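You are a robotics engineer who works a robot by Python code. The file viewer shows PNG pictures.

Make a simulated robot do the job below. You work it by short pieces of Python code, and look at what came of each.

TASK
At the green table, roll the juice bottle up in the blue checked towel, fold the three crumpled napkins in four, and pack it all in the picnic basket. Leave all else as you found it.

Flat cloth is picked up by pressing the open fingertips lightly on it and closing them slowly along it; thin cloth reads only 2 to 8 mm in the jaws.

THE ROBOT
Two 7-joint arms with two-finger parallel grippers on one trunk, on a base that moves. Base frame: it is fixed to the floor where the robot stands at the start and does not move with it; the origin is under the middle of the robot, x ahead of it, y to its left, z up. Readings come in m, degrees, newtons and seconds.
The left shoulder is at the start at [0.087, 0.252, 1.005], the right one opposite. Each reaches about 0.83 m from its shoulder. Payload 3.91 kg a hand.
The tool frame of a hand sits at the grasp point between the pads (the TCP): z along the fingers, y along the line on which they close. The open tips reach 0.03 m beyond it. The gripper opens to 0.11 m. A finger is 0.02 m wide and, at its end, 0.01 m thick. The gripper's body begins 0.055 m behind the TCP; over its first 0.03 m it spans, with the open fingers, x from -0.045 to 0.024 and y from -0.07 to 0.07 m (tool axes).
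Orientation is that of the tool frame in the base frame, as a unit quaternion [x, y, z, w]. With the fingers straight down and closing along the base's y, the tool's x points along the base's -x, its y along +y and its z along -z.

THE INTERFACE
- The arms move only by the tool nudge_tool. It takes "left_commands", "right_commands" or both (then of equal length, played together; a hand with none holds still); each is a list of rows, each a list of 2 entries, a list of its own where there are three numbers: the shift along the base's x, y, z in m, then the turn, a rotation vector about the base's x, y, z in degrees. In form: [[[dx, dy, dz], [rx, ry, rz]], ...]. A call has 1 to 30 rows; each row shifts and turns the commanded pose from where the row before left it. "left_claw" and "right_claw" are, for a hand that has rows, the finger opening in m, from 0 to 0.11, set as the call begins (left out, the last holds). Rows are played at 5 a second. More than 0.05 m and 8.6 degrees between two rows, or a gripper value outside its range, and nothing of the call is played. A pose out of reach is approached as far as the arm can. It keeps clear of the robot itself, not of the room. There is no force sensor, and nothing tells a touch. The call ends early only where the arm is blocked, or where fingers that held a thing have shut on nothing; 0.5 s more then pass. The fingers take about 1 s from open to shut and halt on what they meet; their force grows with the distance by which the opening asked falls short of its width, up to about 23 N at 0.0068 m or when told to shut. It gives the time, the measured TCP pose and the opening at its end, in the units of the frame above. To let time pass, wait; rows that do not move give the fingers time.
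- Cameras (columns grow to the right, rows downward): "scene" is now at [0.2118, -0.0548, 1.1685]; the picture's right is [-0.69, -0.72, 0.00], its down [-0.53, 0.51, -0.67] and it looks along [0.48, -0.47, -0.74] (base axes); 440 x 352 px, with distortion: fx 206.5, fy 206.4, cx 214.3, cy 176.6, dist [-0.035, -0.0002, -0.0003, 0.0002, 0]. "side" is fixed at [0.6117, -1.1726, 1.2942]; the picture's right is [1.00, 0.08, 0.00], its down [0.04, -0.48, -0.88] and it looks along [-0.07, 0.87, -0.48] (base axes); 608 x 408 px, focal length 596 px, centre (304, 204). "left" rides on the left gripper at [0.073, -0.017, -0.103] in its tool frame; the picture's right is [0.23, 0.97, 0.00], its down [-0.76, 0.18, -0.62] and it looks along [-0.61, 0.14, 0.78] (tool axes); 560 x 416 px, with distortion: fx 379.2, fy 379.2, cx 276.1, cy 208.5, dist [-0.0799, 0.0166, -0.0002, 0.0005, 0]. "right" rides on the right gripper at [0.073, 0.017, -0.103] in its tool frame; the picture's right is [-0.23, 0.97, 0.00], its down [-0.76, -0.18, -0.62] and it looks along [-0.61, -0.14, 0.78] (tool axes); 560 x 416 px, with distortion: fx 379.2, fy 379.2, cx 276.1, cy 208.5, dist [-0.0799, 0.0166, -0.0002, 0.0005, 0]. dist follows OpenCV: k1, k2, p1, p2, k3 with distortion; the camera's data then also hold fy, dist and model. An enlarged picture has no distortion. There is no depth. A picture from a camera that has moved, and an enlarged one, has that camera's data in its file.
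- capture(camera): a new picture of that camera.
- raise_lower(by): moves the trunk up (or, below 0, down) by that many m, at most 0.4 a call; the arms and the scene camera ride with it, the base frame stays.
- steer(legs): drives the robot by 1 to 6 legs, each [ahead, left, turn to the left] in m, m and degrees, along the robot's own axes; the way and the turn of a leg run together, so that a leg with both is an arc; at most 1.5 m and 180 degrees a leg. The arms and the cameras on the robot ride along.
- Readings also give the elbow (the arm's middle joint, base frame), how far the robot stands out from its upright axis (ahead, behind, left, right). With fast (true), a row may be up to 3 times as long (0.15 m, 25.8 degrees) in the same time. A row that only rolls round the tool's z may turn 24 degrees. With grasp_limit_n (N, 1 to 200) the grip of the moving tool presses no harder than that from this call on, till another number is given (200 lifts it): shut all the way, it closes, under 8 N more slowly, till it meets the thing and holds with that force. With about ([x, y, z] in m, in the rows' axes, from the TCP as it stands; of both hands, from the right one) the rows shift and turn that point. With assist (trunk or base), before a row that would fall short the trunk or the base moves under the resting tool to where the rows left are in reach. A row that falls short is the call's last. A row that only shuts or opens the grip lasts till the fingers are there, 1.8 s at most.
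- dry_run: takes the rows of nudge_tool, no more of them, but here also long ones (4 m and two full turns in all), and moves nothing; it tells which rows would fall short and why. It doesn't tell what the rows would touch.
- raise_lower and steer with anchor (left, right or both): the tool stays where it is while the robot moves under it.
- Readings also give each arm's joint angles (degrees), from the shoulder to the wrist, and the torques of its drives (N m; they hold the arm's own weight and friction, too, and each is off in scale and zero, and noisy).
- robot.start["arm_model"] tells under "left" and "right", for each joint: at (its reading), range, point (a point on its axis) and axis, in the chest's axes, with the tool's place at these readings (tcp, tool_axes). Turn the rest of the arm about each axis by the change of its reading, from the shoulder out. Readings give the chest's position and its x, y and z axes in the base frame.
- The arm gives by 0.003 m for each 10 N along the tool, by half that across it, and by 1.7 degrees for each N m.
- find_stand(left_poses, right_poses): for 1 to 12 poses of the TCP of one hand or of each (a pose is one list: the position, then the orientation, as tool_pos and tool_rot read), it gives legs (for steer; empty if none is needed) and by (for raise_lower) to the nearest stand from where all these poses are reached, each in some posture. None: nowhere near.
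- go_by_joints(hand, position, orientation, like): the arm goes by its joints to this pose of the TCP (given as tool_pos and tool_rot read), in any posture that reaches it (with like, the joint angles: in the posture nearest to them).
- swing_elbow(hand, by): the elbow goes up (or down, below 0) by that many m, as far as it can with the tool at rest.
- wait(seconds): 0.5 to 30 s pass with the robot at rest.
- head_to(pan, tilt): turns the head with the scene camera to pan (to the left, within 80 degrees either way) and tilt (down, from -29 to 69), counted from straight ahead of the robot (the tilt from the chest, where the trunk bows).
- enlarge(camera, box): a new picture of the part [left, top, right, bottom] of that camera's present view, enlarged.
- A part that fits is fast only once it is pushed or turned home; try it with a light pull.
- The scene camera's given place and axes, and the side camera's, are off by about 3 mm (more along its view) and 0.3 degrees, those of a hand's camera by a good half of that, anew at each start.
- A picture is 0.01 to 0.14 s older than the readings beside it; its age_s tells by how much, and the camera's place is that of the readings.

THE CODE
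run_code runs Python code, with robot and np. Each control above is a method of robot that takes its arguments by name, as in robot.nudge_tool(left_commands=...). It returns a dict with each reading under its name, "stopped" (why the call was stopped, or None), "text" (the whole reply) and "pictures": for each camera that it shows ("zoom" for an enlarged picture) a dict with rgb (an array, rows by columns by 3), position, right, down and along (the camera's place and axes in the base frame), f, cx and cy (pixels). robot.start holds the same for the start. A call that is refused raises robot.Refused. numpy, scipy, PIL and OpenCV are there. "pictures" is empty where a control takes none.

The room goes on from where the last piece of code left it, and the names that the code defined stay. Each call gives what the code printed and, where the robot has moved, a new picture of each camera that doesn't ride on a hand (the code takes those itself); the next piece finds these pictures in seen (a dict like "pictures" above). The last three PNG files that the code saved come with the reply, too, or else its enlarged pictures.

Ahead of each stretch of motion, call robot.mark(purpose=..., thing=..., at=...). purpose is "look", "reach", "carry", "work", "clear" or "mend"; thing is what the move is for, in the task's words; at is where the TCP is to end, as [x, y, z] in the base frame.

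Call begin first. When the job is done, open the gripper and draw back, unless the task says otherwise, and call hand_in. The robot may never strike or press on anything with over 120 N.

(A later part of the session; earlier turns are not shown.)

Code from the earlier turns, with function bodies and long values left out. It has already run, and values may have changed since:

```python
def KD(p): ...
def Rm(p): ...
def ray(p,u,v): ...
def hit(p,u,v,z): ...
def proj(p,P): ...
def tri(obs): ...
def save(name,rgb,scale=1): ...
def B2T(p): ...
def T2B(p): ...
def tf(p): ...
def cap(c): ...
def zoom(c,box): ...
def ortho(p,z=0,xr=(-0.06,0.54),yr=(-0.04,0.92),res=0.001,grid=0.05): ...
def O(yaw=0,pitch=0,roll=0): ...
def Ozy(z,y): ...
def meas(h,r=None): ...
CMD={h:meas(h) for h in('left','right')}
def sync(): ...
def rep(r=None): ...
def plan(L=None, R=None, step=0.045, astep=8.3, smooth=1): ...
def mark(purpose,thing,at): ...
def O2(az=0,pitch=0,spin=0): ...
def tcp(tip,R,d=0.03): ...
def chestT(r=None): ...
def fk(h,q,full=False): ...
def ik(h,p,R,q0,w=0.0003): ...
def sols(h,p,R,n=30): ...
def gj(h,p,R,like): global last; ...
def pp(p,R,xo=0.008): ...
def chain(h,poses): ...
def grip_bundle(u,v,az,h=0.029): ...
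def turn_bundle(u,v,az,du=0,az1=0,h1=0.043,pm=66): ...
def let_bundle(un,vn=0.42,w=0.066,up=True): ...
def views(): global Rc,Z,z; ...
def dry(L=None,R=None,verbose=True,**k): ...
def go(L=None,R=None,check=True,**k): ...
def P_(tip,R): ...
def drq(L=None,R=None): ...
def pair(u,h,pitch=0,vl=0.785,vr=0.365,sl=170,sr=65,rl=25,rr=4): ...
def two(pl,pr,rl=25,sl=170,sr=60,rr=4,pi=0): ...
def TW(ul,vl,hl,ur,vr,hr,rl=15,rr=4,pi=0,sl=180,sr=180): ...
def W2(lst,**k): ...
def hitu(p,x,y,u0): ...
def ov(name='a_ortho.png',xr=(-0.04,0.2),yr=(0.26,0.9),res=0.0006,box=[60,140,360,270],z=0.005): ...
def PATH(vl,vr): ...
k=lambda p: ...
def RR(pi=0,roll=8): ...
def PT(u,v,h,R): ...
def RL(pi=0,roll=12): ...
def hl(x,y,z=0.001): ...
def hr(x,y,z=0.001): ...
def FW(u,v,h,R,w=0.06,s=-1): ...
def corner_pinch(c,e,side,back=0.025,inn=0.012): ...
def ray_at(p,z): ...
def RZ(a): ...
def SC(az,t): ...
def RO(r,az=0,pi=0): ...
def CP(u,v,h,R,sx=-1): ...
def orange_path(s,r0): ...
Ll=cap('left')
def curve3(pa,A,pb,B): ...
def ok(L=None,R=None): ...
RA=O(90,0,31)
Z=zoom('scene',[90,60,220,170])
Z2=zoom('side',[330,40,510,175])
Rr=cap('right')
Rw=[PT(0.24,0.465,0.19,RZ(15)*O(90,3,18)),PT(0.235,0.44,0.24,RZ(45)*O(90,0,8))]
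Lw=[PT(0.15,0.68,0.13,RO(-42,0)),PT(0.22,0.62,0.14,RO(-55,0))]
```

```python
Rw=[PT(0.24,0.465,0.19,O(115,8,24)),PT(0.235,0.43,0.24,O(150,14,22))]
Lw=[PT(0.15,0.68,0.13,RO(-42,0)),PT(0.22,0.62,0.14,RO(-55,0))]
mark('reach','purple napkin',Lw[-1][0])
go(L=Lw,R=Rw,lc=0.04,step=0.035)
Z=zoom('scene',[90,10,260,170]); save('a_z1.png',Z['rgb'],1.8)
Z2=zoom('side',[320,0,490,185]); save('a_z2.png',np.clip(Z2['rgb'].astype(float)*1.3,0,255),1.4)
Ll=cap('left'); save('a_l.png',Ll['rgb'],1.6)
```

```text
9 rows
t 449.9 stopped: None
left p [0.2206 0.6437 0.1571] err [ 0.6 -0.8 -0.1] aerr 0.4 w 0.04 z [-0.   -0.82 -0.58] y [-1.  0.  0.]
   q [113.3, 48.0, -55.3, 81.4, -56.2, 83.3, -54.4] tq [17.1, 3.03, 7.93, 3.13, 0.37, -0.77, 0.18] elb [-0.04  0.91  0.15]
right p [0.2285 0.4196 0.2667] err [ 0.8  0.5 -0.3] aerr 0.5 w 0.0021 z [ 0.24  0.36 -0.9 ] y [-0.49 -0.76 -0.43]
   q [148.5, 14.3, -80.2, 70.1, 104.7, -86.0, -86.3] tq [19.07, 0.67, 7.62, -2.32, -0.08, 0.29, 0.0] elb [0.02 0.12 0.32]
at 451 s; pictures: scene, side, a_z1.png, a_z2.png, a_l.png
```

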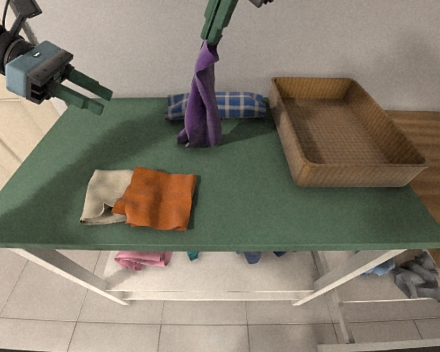

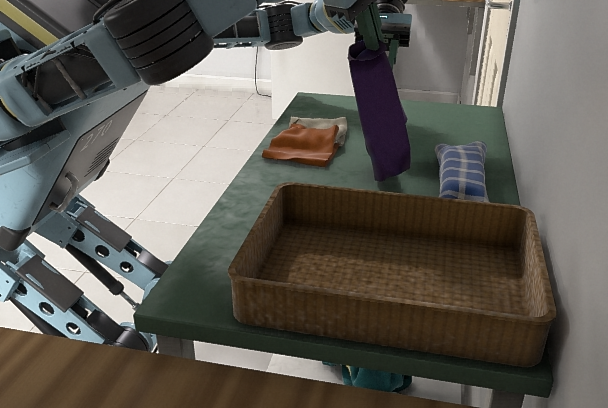

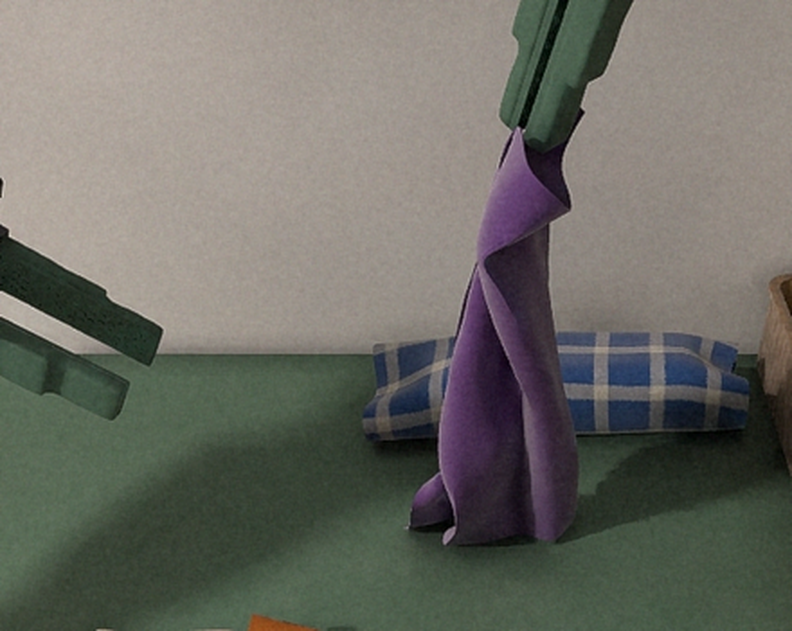

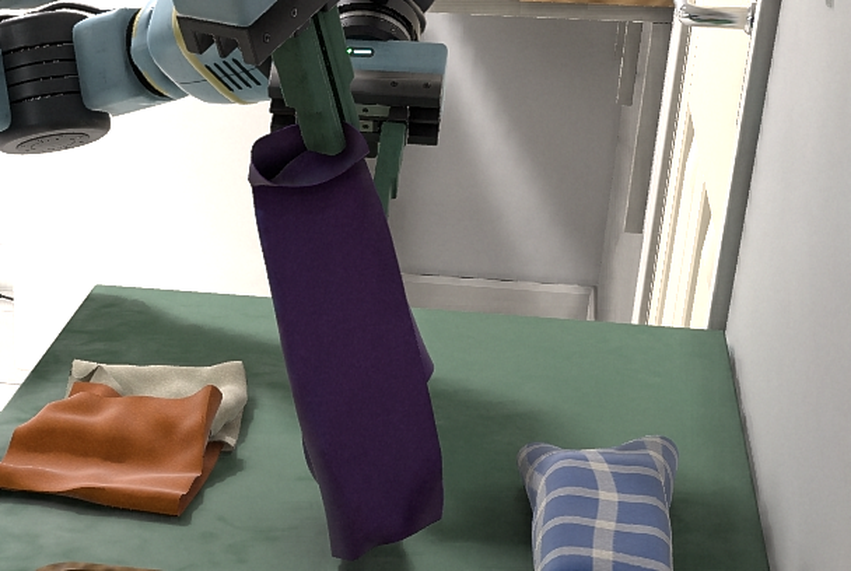

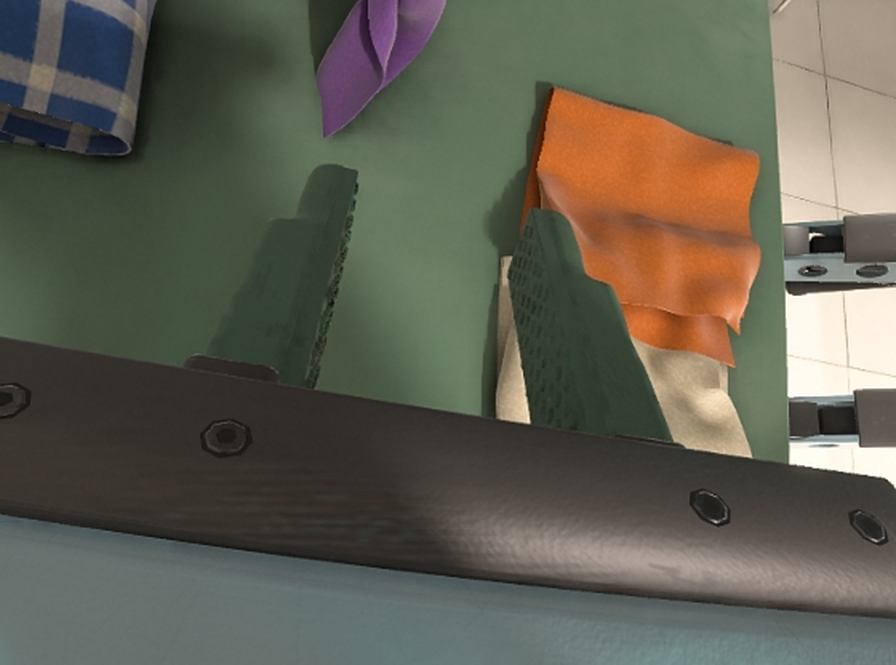

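```python
Za=zoom('scene',[165,25,240,95]); save('a_z1.png',np.clip(Za['rgb'].astype(float)*1.4,0,255),1.8)
Zb=zoom('scene',[160,85,240,160]); save('a_z2.png',np.clip(Zb['rgb'].astype(float)*1.4,0,255),1.8)
Rr=cap('right'); save('a_r.png',np.clip(Rr['rgb'].astype(float)*1.5,0,255),1.6)
```

```text
at 451 s; pictures: a_z1.png, a_z2.png, a_r.png
```

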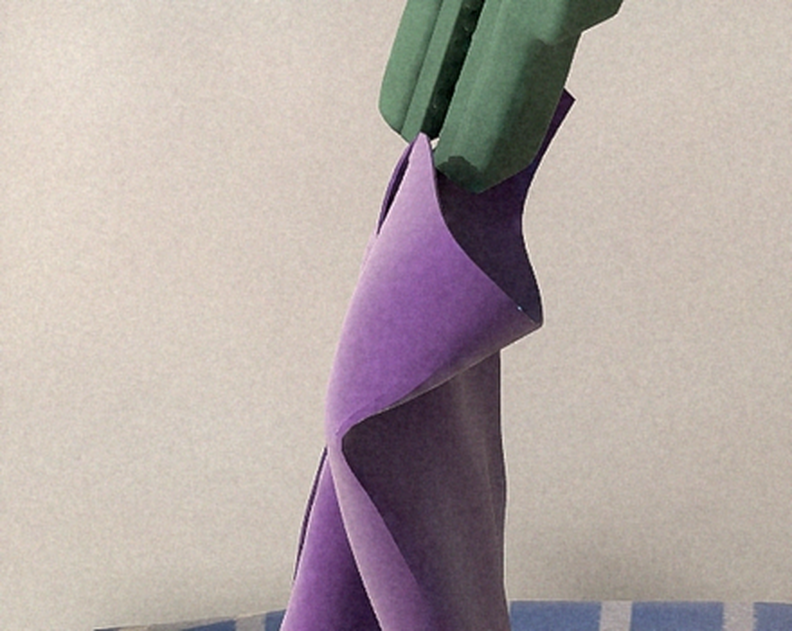

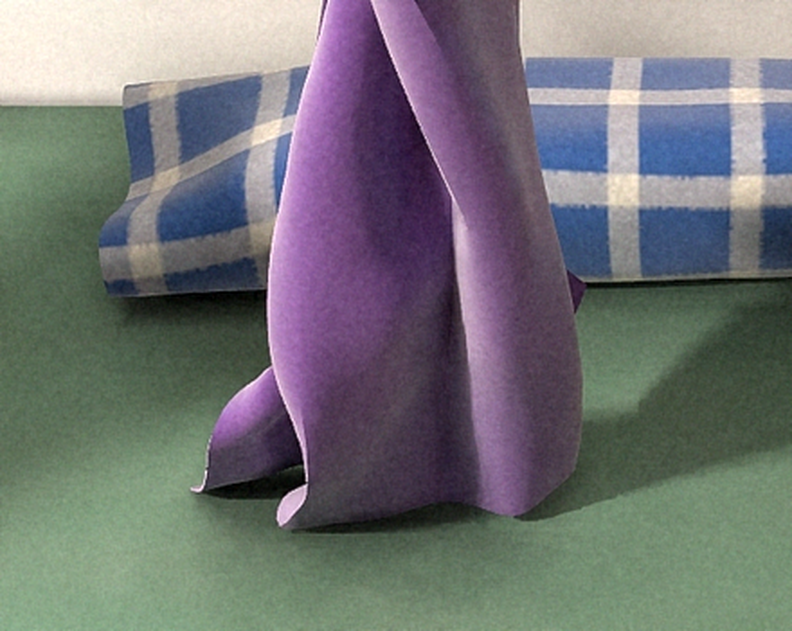

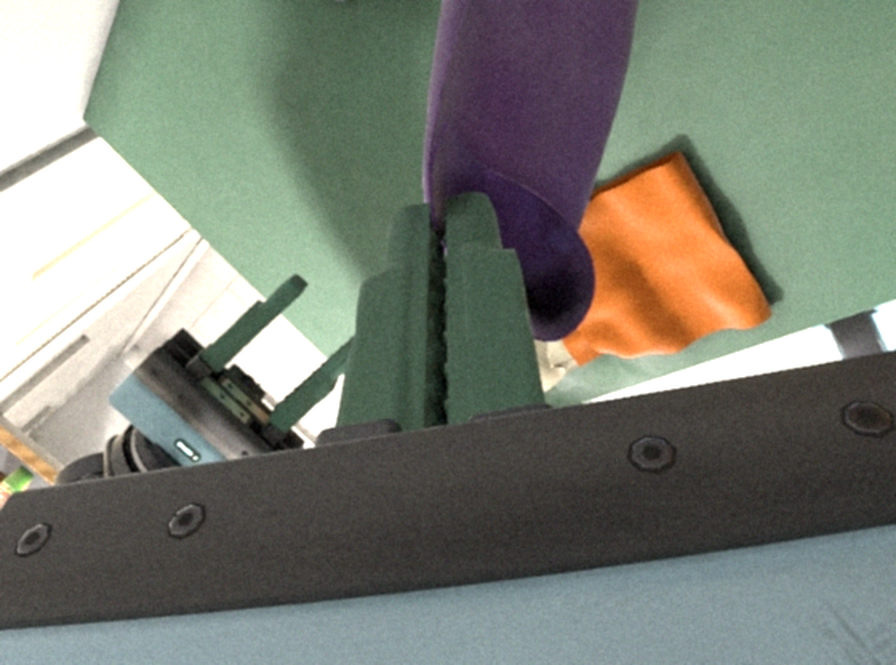

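```python
print('pt',tri([(Zb,585/1.8,290/1.8),(Z2,432/1.4,378/1.4)]),tri([(Zb,585/1.8,290/1.8),(Z2,442/1.4,520/1.4)]))
print('c1',tri([(Zb,193/1.8,490/1.8),(Ll,325/1.6,137/1.6)]))
print('c2',tri([(Zb,283/1.8,527/1.8),(Ll,386/1.6,80/1.6)]))
Zl=zoom('left',[170,0,310,104]); save('a_l.png',Zl['rgb'],1.5)
Zs=zoom('side',[345,70,435,190]); save('a_z2.png',np.clip(Zs['rgb'].astype(float)*2.2,0,255),1.7)
Zr=zoom('right',[220,0,440,230]); save('a_r.png',np.clip(Zr['rgb'].astype(float)*2,0,255),1.6)
```

```text
pt (array([0.2802, 0.4154, 0.0942]), array([0.0312, 0.0312])) (array([0.3085, 0.4048, 0.0421]), array([0.0029, 0.0029]))
c1 (array([0.2647, 0.518 , 0.0035]), array([0.0059, 0.0059]))
c2 (array([0.239 , 0.4864, 0.0141]), array([0.0079, 0.0079]))
at 451 s; pictures: a_l.png, a_z2.png, a_r.png
```

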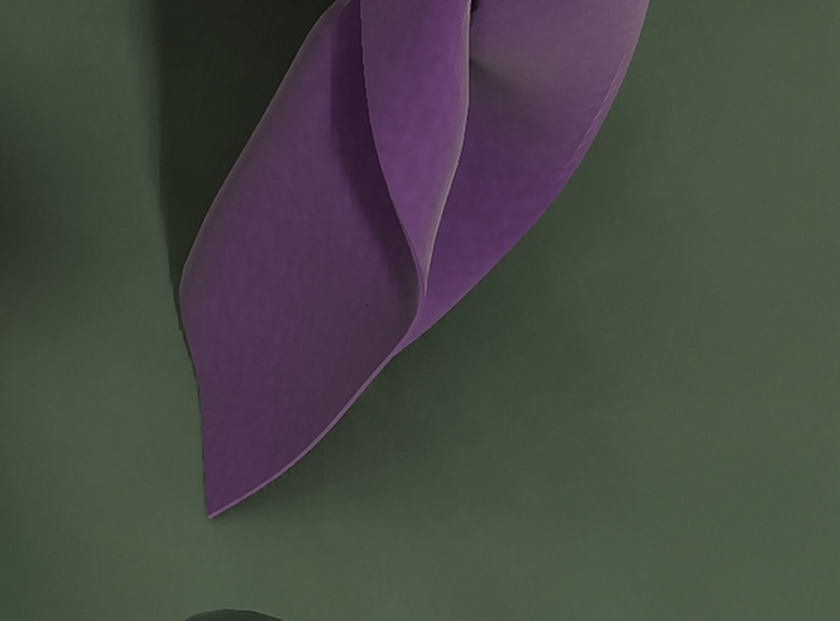

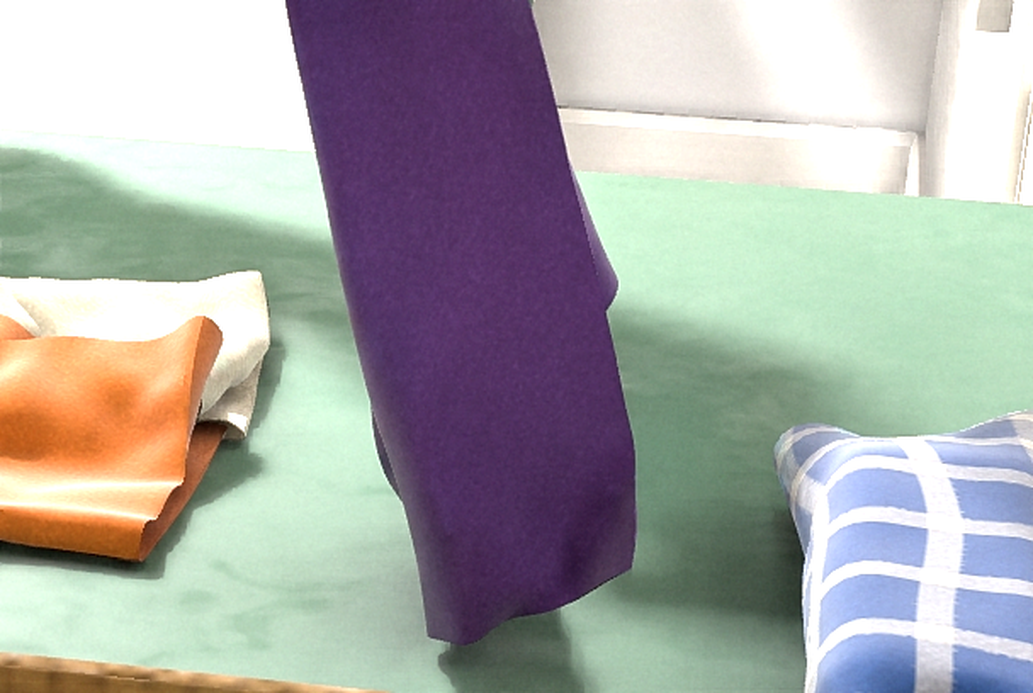

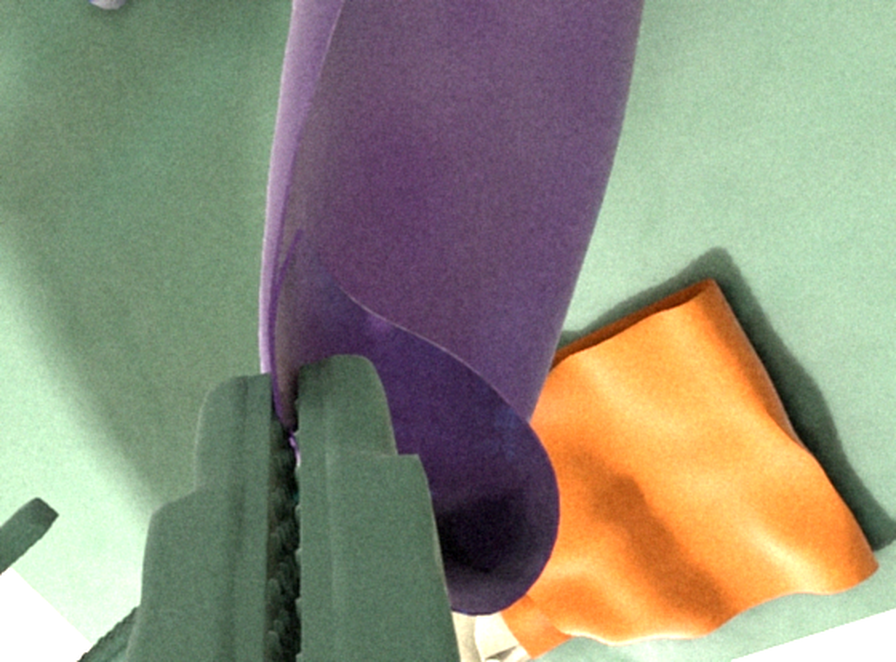

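```python
for az,ro in [(0,-80),(-10,-78),(-15,-75),(-20,-75),(0,-75)]:
    print(az,ro,ok(L=[PT(0.275,0.57,0.17,RO(ro,az))]))
```

```text
0 -80 True
-10 -78 True
-15 -75 True
-20 -75 True
0 -75 True
at 451 s; pictures: scene, side
```

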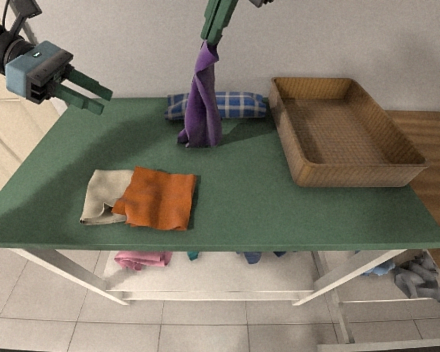

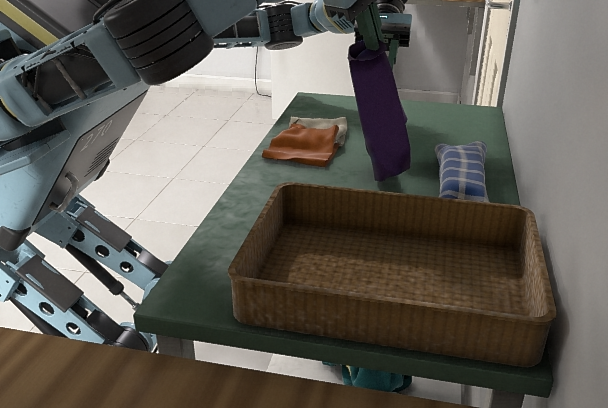

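```python
Lw=[PT(0.275,0.55,0.16,RO(-78,-8))]
mark('reach','purple napkin',Lw[-1][0])
go(L=Lw,step=0.035)
Ll=cap('left'); save('a_l.png',np.clip(Ll['rgb'].astype(float)*1.2,0,255),1.6)
Zl=zoom('left',[130,0,400,200]); save('a_zl.png',np.clip(Zl['rgb'].astype(float)*1.4,0,255),1.6)
```

```text
3 rows
t 452.4 stopped: None
left p [0.2791 0.5788 0.1661] err [ 0.  -0.3 -0.1] aerr 0.1 w 0.04 z [-0.13 -0.97 -0.21] y [-0.99  0.14 -0.  ]
   q [110.3, 29.6, -49.1, 55.7, -44.9, 86.1, -70.6] tq [21.31, 3.15, 5.83, 5.26, 0.56, -0.63, 0.21] elb [0.01 0.82 0.12]
right p [0.2276 0.4204 0.2667] err [-0.2  1.3 -0.3] aerr 0.5 w 0.0021 z [ 0.24  0.36 -0.9 ] y [-0.49 -0.76 -0.43]
   q [148.5, 14.3, -80.2, 70.1, 104.7, -86.1, -86.1] tq [17.86, 1.77, 7.24, -2.43, -0.04, 0.41, 0.06] elb [0.02 0.12 0.32]
at 453 s; pictures: scene, side, a_l.png, a_zl.png
```

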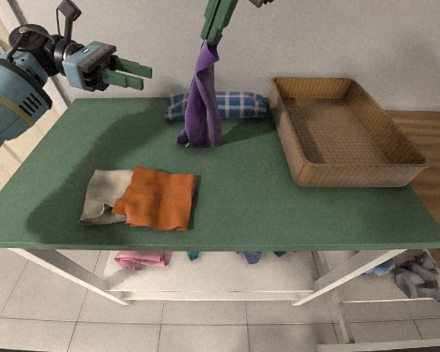

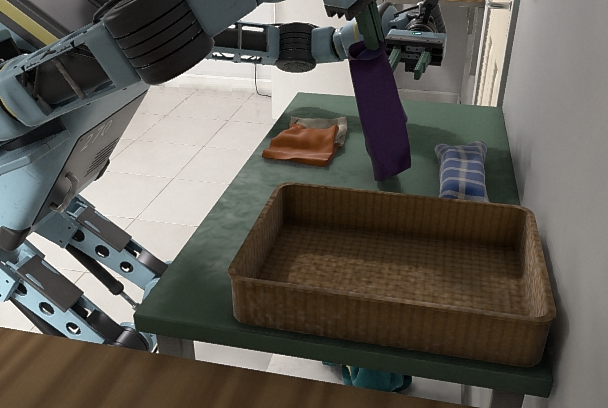

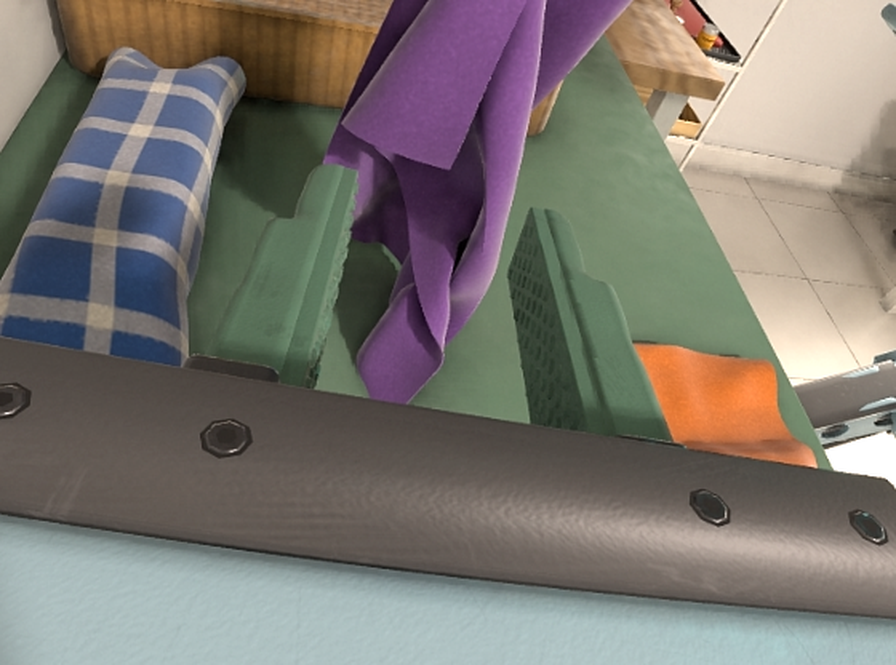

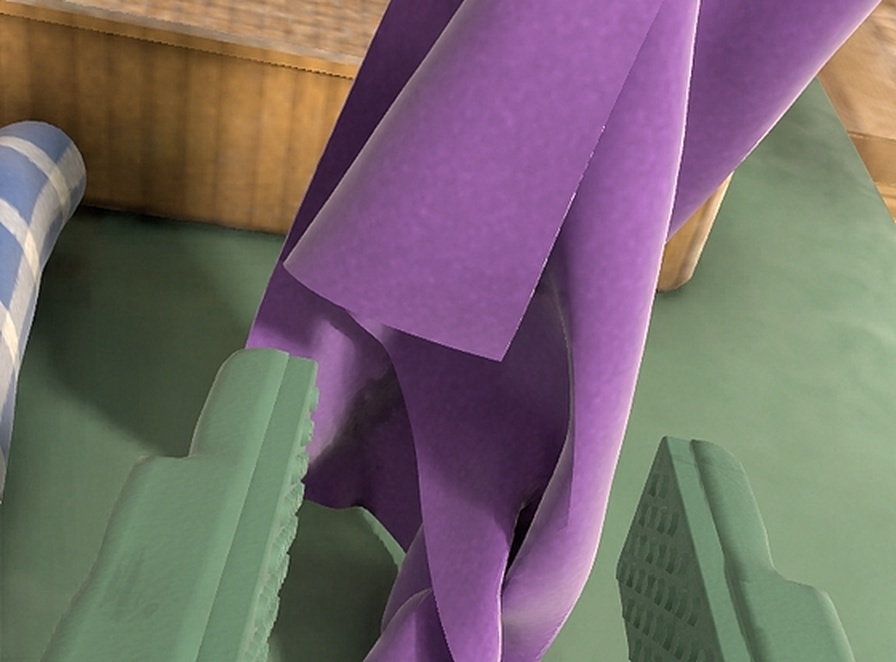

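```python
print('B',tri([(Za,295/1.8,585/1.8),(Zl,502/1.6,360/1.6)]))
print('fold',tri([(Zs,617/1.7,290/1.7),(Zl,285/1.6,265/1.6)]))
def proj(p,X):
    d=np.array(X)-np.array(p['position']); z=d@np.array(p['along']); return np.array([p['cx']+p['f']*(d@np.array(p['right']))/z,p['cy']+p['f']*(d@np.array(p['down']))/z])
for h in [0.09,0.10,0.11,0.12,0.13,0.14,0.15]:
    X=hit(Zl,502/1.6,360/1.6,h); print(X.round(4),(proj(Za,X)*1.8).round(),(proj(Zb,X)*1.8).round())
print('tube left edge (AD? fold)')
E=curve3(Zb,np.array([(325,10),(295,130),(272,250),(272,350),(300,430)])/1.8,Zl,np.array([(697,0),(680,170),(660,270),(620,450),(590,580),(540,655)])/1.6)
```

```text
B (array([0.2613, 0.4758, 0.1349]), array([0.0064, 0.0064]))
fold (array([0.2971, 0.4388, 0.1173]), array([0.0002, 0.0002]))
[0.2434 0.4223 0.09  ] [509. 821.] [524. 268.]
[0.2471 0.4364 0.1   ] [451. 776.] [468. 225.]
[0.2509 0.4506 0.11  ] [391. 730.] [411. 181.]
[0.2547 0.4647 0.12  ] [330. 683.] [352. 136.]
[0.2585 0.4789 0.13  ] [267. 635.] [292.  89.]
[0.2622 0.493  0.14  ] [203. 585.] [230.  42.]
[0.266  0.5072 0.15  ] [137. 535.] [167.  -7.]
tube left edge (AD? fold)
[0.2333 0.4662 0.1621] [0. 0.]
[0.232  0.4754 0.1345] [0. 0.]
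[0.2304 0.4839 0.1038] [0.0001 0.0001]
[0.2304 0.4871 0.0743] [0.0001 0.0001]
[0.2296 0.4812 0.0501] [0.0013 0.0013]
at 453 s; pictures: none, as the robot has not moved
```

```python
RB=RO(-75,14)
Zl0=Zl
go(L=[PT(0.261,0.51,0.144,RB)],step=0.03)
Ll=cap('left')
Zl=zoom('left',[130,20,400,220]); save('a_zl.png',np.clip(Zl['rgb'].astype(float)*1.4,0,255),1.6)
Za=zoom('scene',[140,50,240,140]); save('a_z1.png',np.clip(Za['rgb'].astype(float)*1.4,0,255),1.8)
```

```text
3 rows
t 453.6 stopped: None
left p [0.2545 0.538  0.1521] err [ 0.5 -0.1  0.3] aerr 0.3 w 0.04 z [ 0.24 -0.94 -0.26] y [-0.97 -0.25 -0.  ]
   q [104.8, 42.8, -55.7, 90.6, -58.0, 48.9, -46.5] tq [17.73, 2.46, 8.28, 3.28, 0.47, -0.71, 0.14] elb [-0.03  0.88  0.11]
right p [0.2278 0.4199 0.2665] err [ 0.1  0.8 -0.5] aerr 0.5 w 0.0021 z [ 0.24  0.36 -0.9 ] y [-0.49 -0.76 -0.43]
   q [148.5, 14.3, -80.1, 70.0, 104.8, -86.1, -86.2] tq [18.6, 0.86, 7.47, -2.47, -0.04, 0.38, 0.05] elb [0.02 0.12 0.32]
at 454 s; pictures: scene, side, a_zl.png, a_z1.png
```

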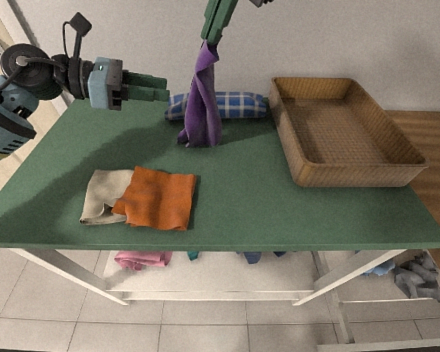

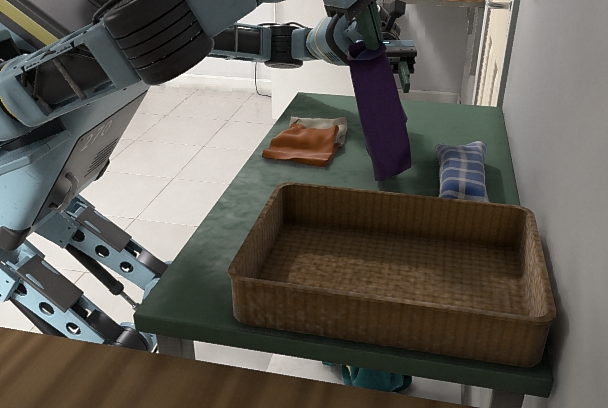

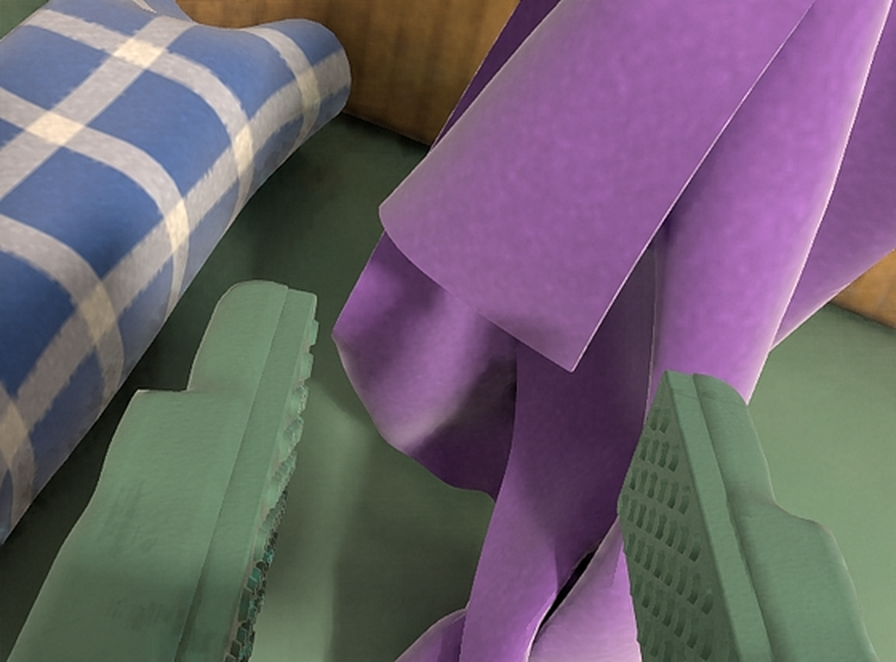

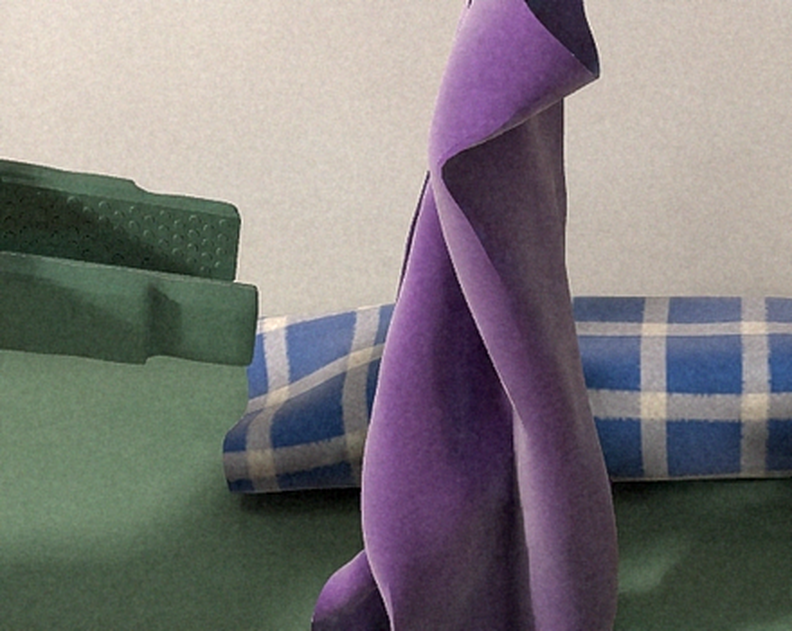

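```python
Bc,e=tri([(Zl0,502/1.6,360/1.6),(Zl,572/1.6,371/1.6)]); print('B',Bc,e)
print('fold',tri([(Zl0,285/1.6,265/1.6),(Zl,380/1.6,210/1.6)]))
print('edge BA'); curve3(Zl,np.array([(620,305),(670,215),(730,120),(800,20)])/1.6,Zl0,np.array([(502,360),(560,235),(600,145),(660,5)])/1.6)
print('inner'); curve3(Zl,np.array([(655,250),(652,330),(648,400)])/1.6,Zl0,np.array([(545,270),(565,330),(573,420),(566,520)])/1.6)
print('tube'); curve3(Zl,np.array([(880,10),(830,200),(790,300),(755,390)])/1.6,Zl0,np.array([(697,0),(680,170),(660,270),(620,450),(590,580),(540,655)])/1.6)
print('edge BC inner'); curve3(Zl,np.array([(517,350),(512,440),(497,500),(470,600)])/1.6,Zl0,np.array([(350,315),(390,355),(412,430),(420,520),(440,620),(460,660)])/1.6)
```

```text
B [0.2548 0.4651 0.1203] [0.0001 0.0001]
fold (array([0.2973, 0.4407, 0.1183]), array([0.0002, 0.0002]))
edge BA
[0.2515 0.461  0.1327] [0. 0.]
[0.2495 0.463  0.1516] [0. 0.]
[0.2467 0.4606 0.1666] [0. 0.]
[0.2432 0.4547 0.1792] [0. 0.]
inner
[0.2492 0.4542 0.137 ] [0.0022 0.0022]
[0.2453 0.4603 0.1301] [0. 0.]
[0.2417 0.4663 0.1216] [0. 0.]
tube
[0.2339 0.4492 0.1818] [0.0001 0.0001]
[0.2289 0.4539 0.1574] [0. 0.]
[0.2278 0.4581 0.1426] [0.0001 0.0001]
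[0.2264 0.4607 0.1268] [0. 0.]
edge BC inner
[0.2685 0.4198 0.0827] [0. 0.]
[0.2625 0.4346 0.0723] [0. 0.]
[0.2607 0.4458 0.0654] [0.0001 0.0001]
[0.2579 0.4701 0.0616] [0. 0.]
at 454 s; pictures: none, as the robot has not moved
```

```python
def LB(az,depth,h=0.129,w=0.032,ro=-78,g=(0.2492,0.463)):
    a=np.radians(az); d=np.array([np.sin(a),-np.cos(a)]); l=np.array([np.cos(a),np.sin(a)])
    c=np.array(g)+depth*d+w/2*l
    return PT(c[0],c[1],h-depth*np.cos(np.radians(-ro)),RO(ro,az))
mark('reach','purple napkin',LB(33,0.023)[0])
go(L=[LB(16,-0.012),LB(18,0.011),LB(33,0.023)],lc=0.032,step=0.015)
Zl=zoom('left',[130,20,400,220]); save('a_zl.png',np.clip(Zl['rgb'].astype(float)*1.4,0,255),1.6)
Za=zoom('scene',[140,50,240,140]); save('a_z1.png',np.clip(Za['rgb'].astype(float)*1.4,0,255),1.6)
```

```text
7 rows
t 455.6 stopped: None
left p [0.2597 0.4764 0.13  ] err [ 0.5 -0.6 -0.5] aerr 0.3 w 0.0311 z [ 0.54 -0.82 -0.2 ] y [-0.84 -0.55  0.  ]
   q [113.1, 42.7, -76.4, 103.8, -105.3, 19.1, 7.9] tq [17.15, 0.74, 9.53, 3.02, -0.36, -1.06, 0.1] elb [-0.02  0.88  0.14]
right p [0.228  0.4201 0.2663] err [ 0.3  1.  -0.7] aerr 0.5 w 0.0021 z [ 0.24  0.36 -0.9 ] y [-0.49 -0.76 -0.43]
   q [148.4, 14.3, -80.2, 70.1, 104.7, -86.0, -86.1] tq [18.55, 1.19, 7.35, -2.64, -0.01, 0.38, 0.03] elb [0.02 0.12 0.32]
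at 456 s; pictures: scene, side, a_zl.png, a_z1.png
```

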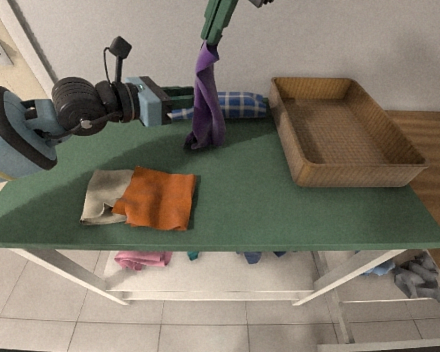

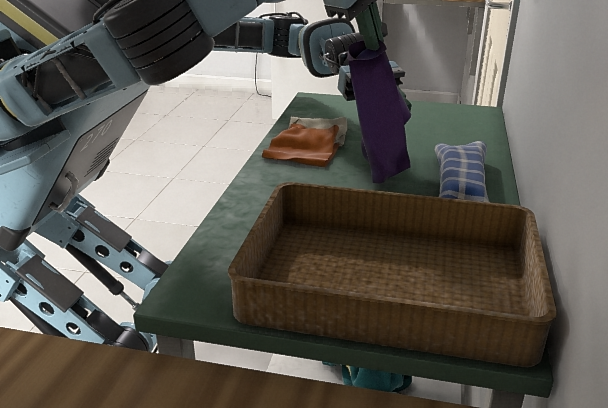

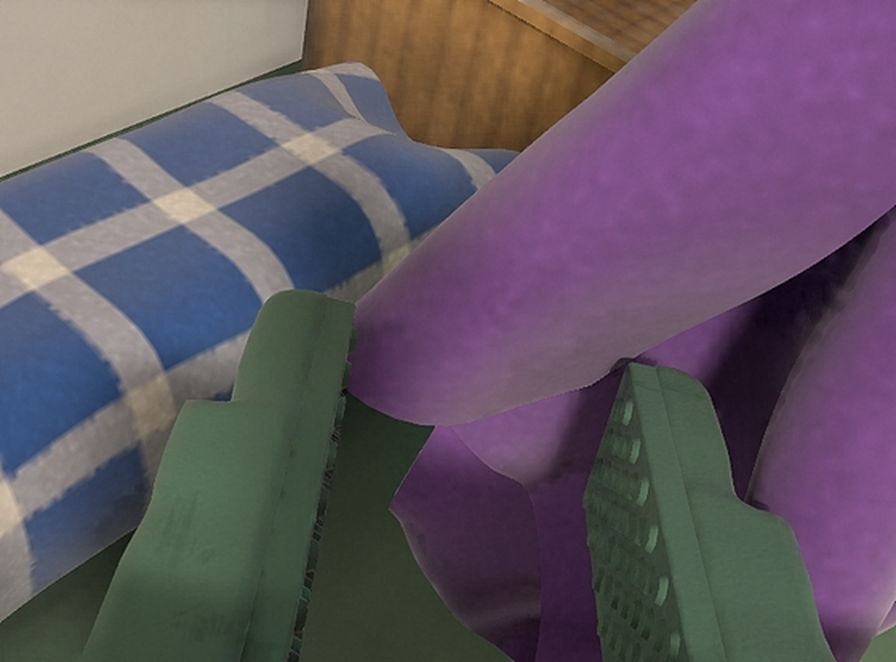

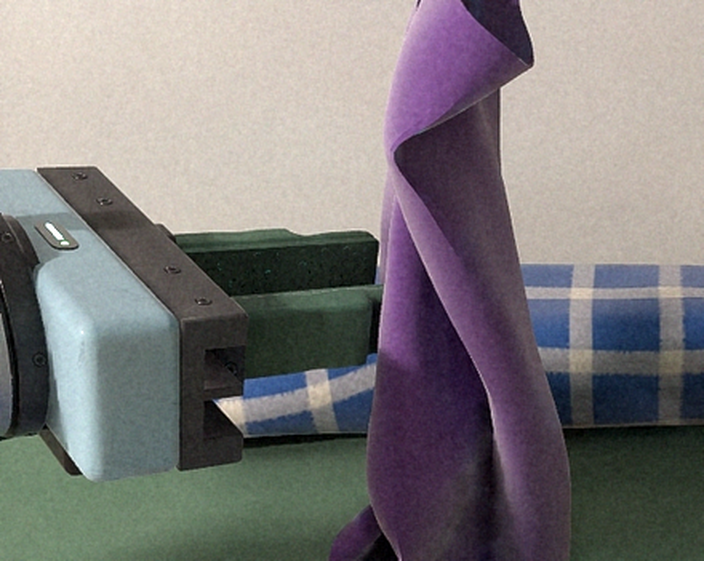

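```python
mark('mend','purple napkin',LB(30,0.02,h=0.104)[0])
go(L=[LB(30,0.02,h=0.104)],step=0.015)
Zl=zoom('left',[130,0,430,220]); save('a_zl.png',np.clip(Zl['rgb'].astype(float)*1.4,0,255),1.6)
Za=zoom('scene',[140,50,240,150]); save('a_z1.png',np.clip(Za['rgb'].astype(float)*1.4,0,255),1.6)
Zs=zoom('side',[335,60,435,190]); save('a_z2.png',np.clip(Zs['rgb'].astype(float)*2.0,0,255),1.4)
```

```text
2 rows
t 457.0 stopped: None
left p [0.2586 0.4785 0.1056] err [ 0.2 -0.6 -0.5] aerr 0.2 w 0.0311 z [ 0.49 -0.85 -0.21] y [-0.87 -0.5  -0.  ]
   q [112.7, 43.2, -79.7, 101.8, -89.6, 15.4, -9.5] tq [17.04, 1.45, 10.09, 1.63, -0.21, -0.96, 0.12] elb [-0.02  0.88  0.13]
right p [0.2278 0.4201 0.2664] err [ 0.1  1.  -0.6] aerr 0.5 w 0.0021 z [ 0.24  0.36 -0.9 ] y [-0.49 -0.76 -0.43]
   q [148.4, 14.3, -80.2, 70.1, 104.7, -86.0, -86.1] tq [18.6, 1.48, 7.4, -2.74, -0.02, 0.41, 0.02] elb [0.02 0.12 0.32]
at 458 s; pictures: scene, side, a_zl.png, a_z1.png, a_z2.png
```

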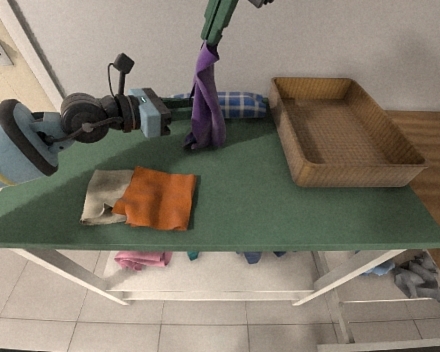

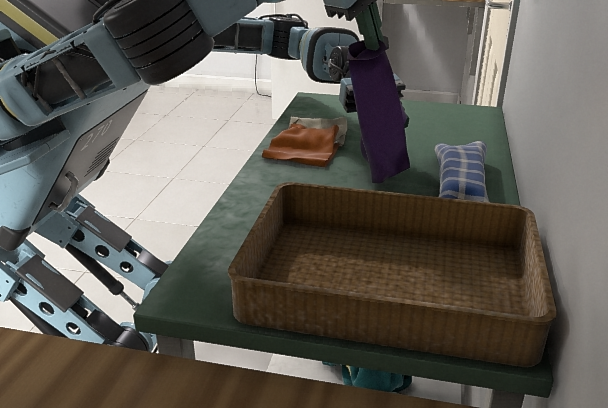

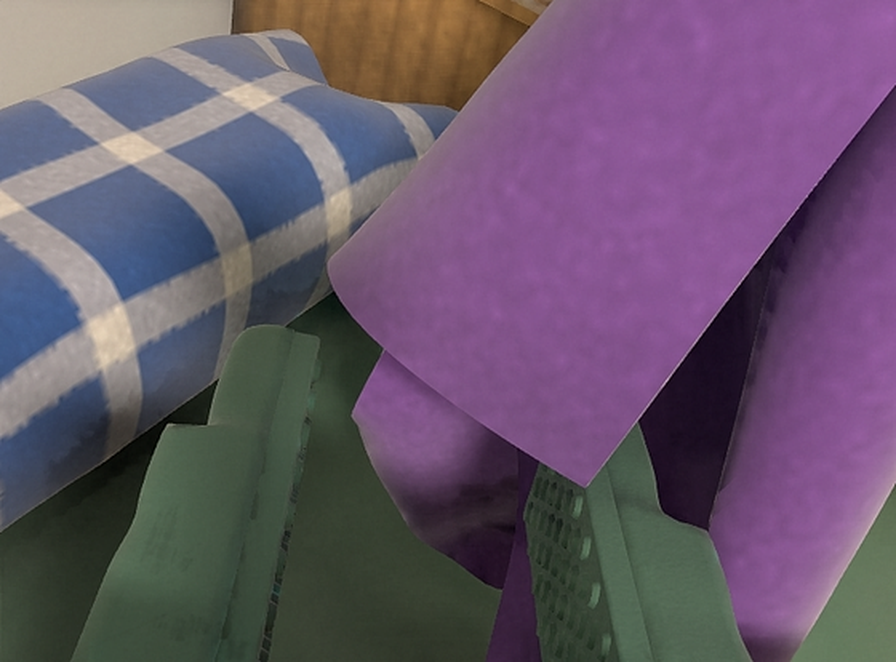

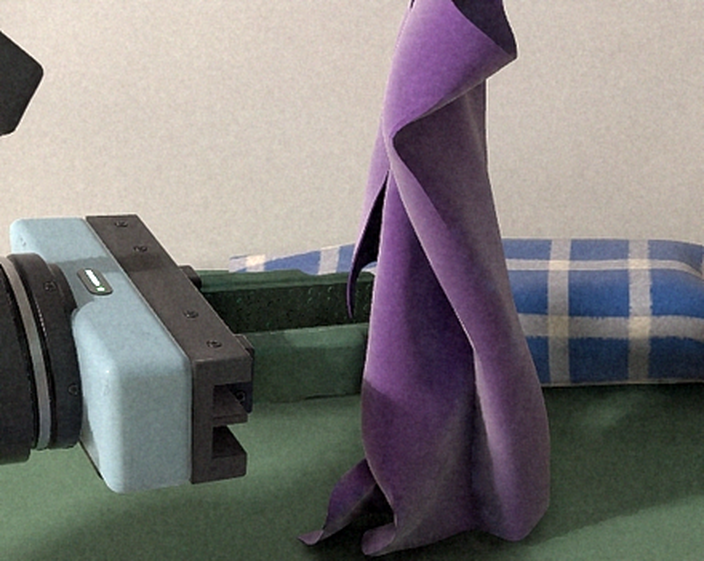

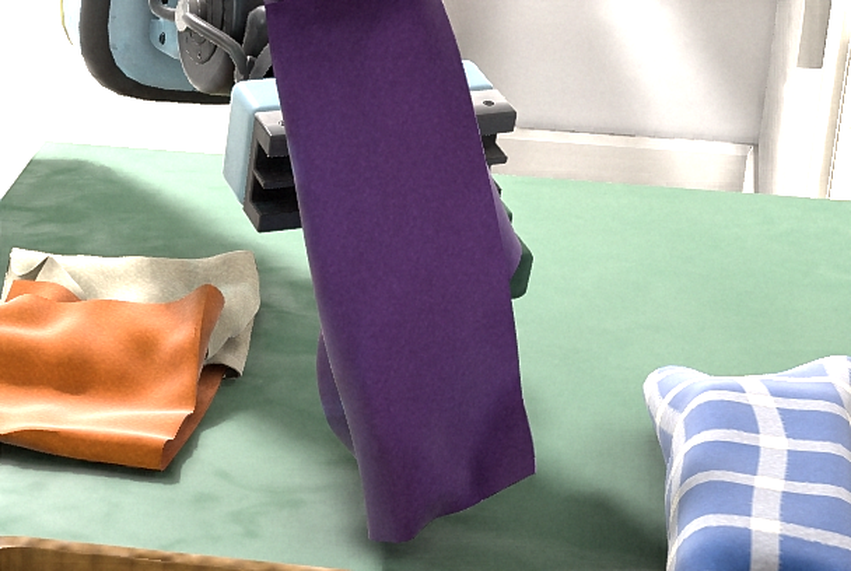

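```python
pL,RLc=CMD['left']
def tool(X,h='left'):
    p,R=CMD[h]; return R.inv().apply(np.array(X)-p)
Bc,e=tri([(Zl,586/1.6,486/1.6),(Za,352/1.6,320/1.6)]); print(Bc,e,tool(Bc).round(4))
for h in (0.116,0.12,0.124):
    print(h,[tool(hit(Zl,x/1.6,y/1.6,h)).round(4) for x,y in [(586,486),(480,425),(385,350),(330,268)]])
print('edge',[tool(hit(Zl,x/1.6,y/1.6,h)).round(4) for x,y,h in [(640,418,0.13),(700,335,0.14)]])
```

```text
[0.2456 0.4723 0.1184] [0.0049 0.0049] [ 0.0119  0.0145 -0.003 ]
0.116 [array([0.0117, 0.0158, 0.0074]), array([0.0132, 0.0028, 0.0142]), array([ 0.0153, -0.0097,  0.0244]), array([ 0.0184, -0.0183,  0.039 ])]
0.12 [array([0.0147, 0.0143, 0.0021]), array([0.016 , 0.0019, 0.0085]), array([ 0.0181, -0.01  ,  0.0183]), array([ 0.0211, -0.0182,  0.0321])]
0.124 [array([ 0.0176,  0.0127, -0.0033]), array([0.0189, 0.001 , 0.0029]), array([ 0.0209, -0.0103,  0.0121]), array([ 0.0237, -0.0181,  0.0252])]
edge [array([0.0246, 0.0169, 0.0008]), array([0.0348, 0.0196, 0.0007])]
at 458 s; pictures: none, as the robot has not moved
```

```python
def rel(dx,dy,dz,h='left',dR=None):
    p,R=CMD[h]; return (p+R.apply([dx,dy,dz]),R if dR is None else dR*R)
w1=rel(0.0,0.001,-0.006); w2=rel(0.012,0.001,-0.006)
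mark('reach','purple napkin',w2[0])
go(L=[w1,w2],lc=0.038,step=0.006)
Zl=zoom('left',[130,0,430,220]); save('a_zl.png',np.clip(Zl['rgb'].astype(float)*1.4,0,255),1.6)
Za=zoom('scene',[150,60,230,140]); save('a_z1.png',np.clip(Za['rgb'].astype(float)*1.4,0,255),1.6)
```

```text
4 rows
t 459.1 stopped: None
left p [0.2558 0.4805 0.1193] err [-0.  -1.   0.2] aerr 0.2 w 0.038 z [ 0.49 -0.85 -0.21] y [-0.87 -0.5  -0.  ]
   q [113.9, 43.8, -79.1, 102.7, -89.9, 16.7, -7.8] tq [17.52, 2.08, 9.09, 2.91, -0.27, -1.22, 0.21] elb [-0.03  0.88  0.14]
right p [0.2278 0.42   0.2665] err [ 0.1  0.9 -0.5] aerr 0.5 w 0.0021 z [ 0.24  0.36 -0.9 ] y [-0.49 -0.76 -0.43]
   q [148.4, 14.3, -80.2, 70.1, 104.7, -86.0, -86.1] tq [18.39, 0.95, 7.35, -2.47, -0.03, 0.38, 0.05] elb [0.02 0.12 0.32]
at 459 s; pictures: scene, side, a_zl.png, a_z1.png
```

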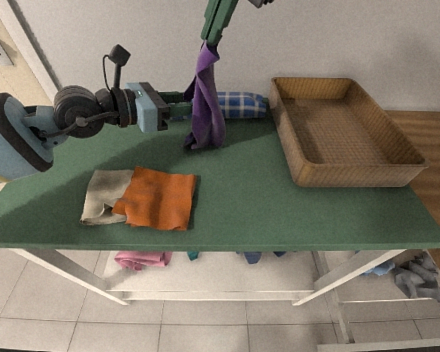

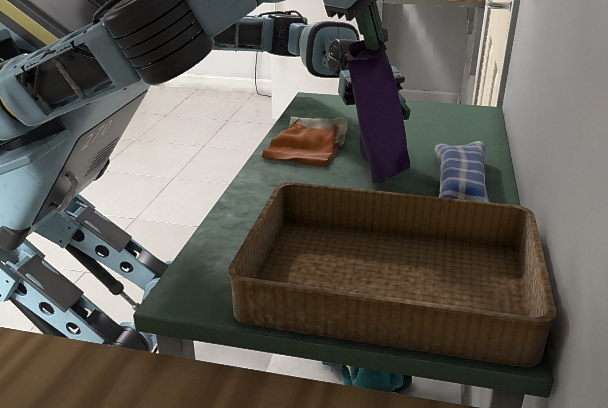

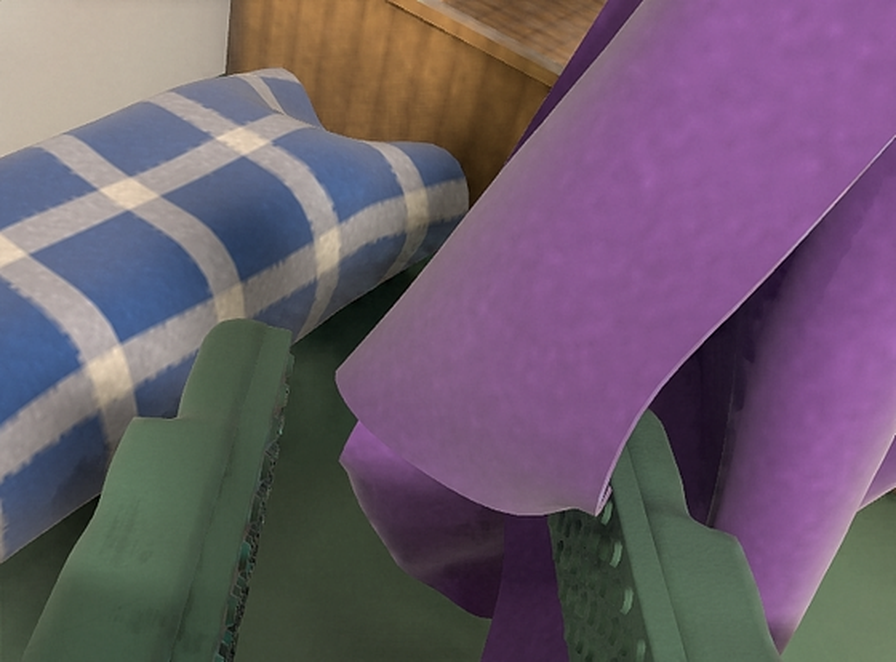

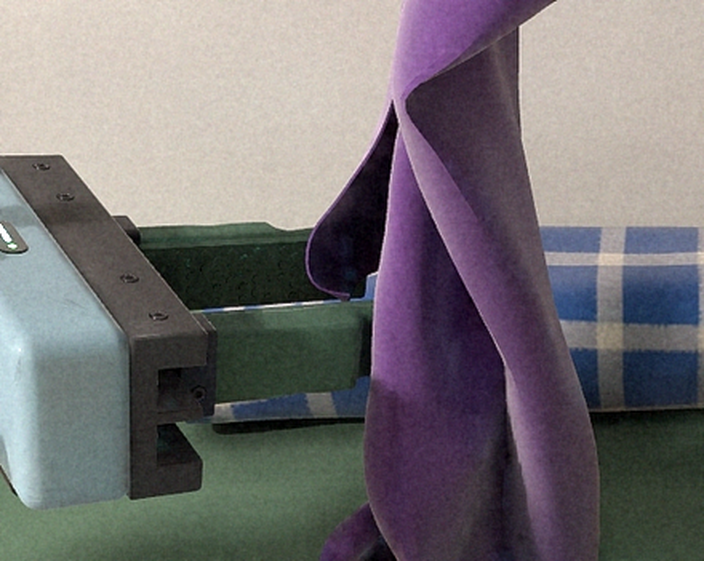

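```python
w1=rel(-0.004,0.010,0.0)
go(L=[w1],step=0.006)
Zl=zoom('left',[130,0,430,220]); save('a_zl.png',np.clip(Zl['rgb'].astype(float)*1.4,0,255),1.6)
Za=zoom('scene',[150,60,230,140]); save('a_z1.png',np.clip(Za['rgb'].astype(float)*1.4,0,255),1.6)
```

```text
2 rows
t 459.8 stopped: None
left p [0.2476 0.4769 0.1148] err [ 0.9 -0.4 -0.4] aerr 0.1 w 0.038 z [ 0.49 -0.85 -0.21] y [-0.87 -0.5  -0.  ]
   q [115.0, 44.3, -81.4, 104.6, -95.1, 15.0, -1.9] tq [17.32, 1.91, 9.68, 2.18, -0.27, -1.26, 0.08] elb [-0.03  0.89  0.14]
right p [0.2278 0.42   0.2665] err [ 0.1  0.9 -0.5] aerr 0.5 w 0.0021 z [ 0.24  0.36 -0.9 ] y [-0.49 -0.76 -0.43]
   q [148.5, 14.3, -80.2, 70.1, 104.7, -86.1, -86.1] tq [18.75, 0.52, 7.32, -2.48, 0.01, 0.4, 0.03] elb [0.02 0.12 0.32]
at 460 s; pictures: scene, side, a_zl.png, a_z1.png
```

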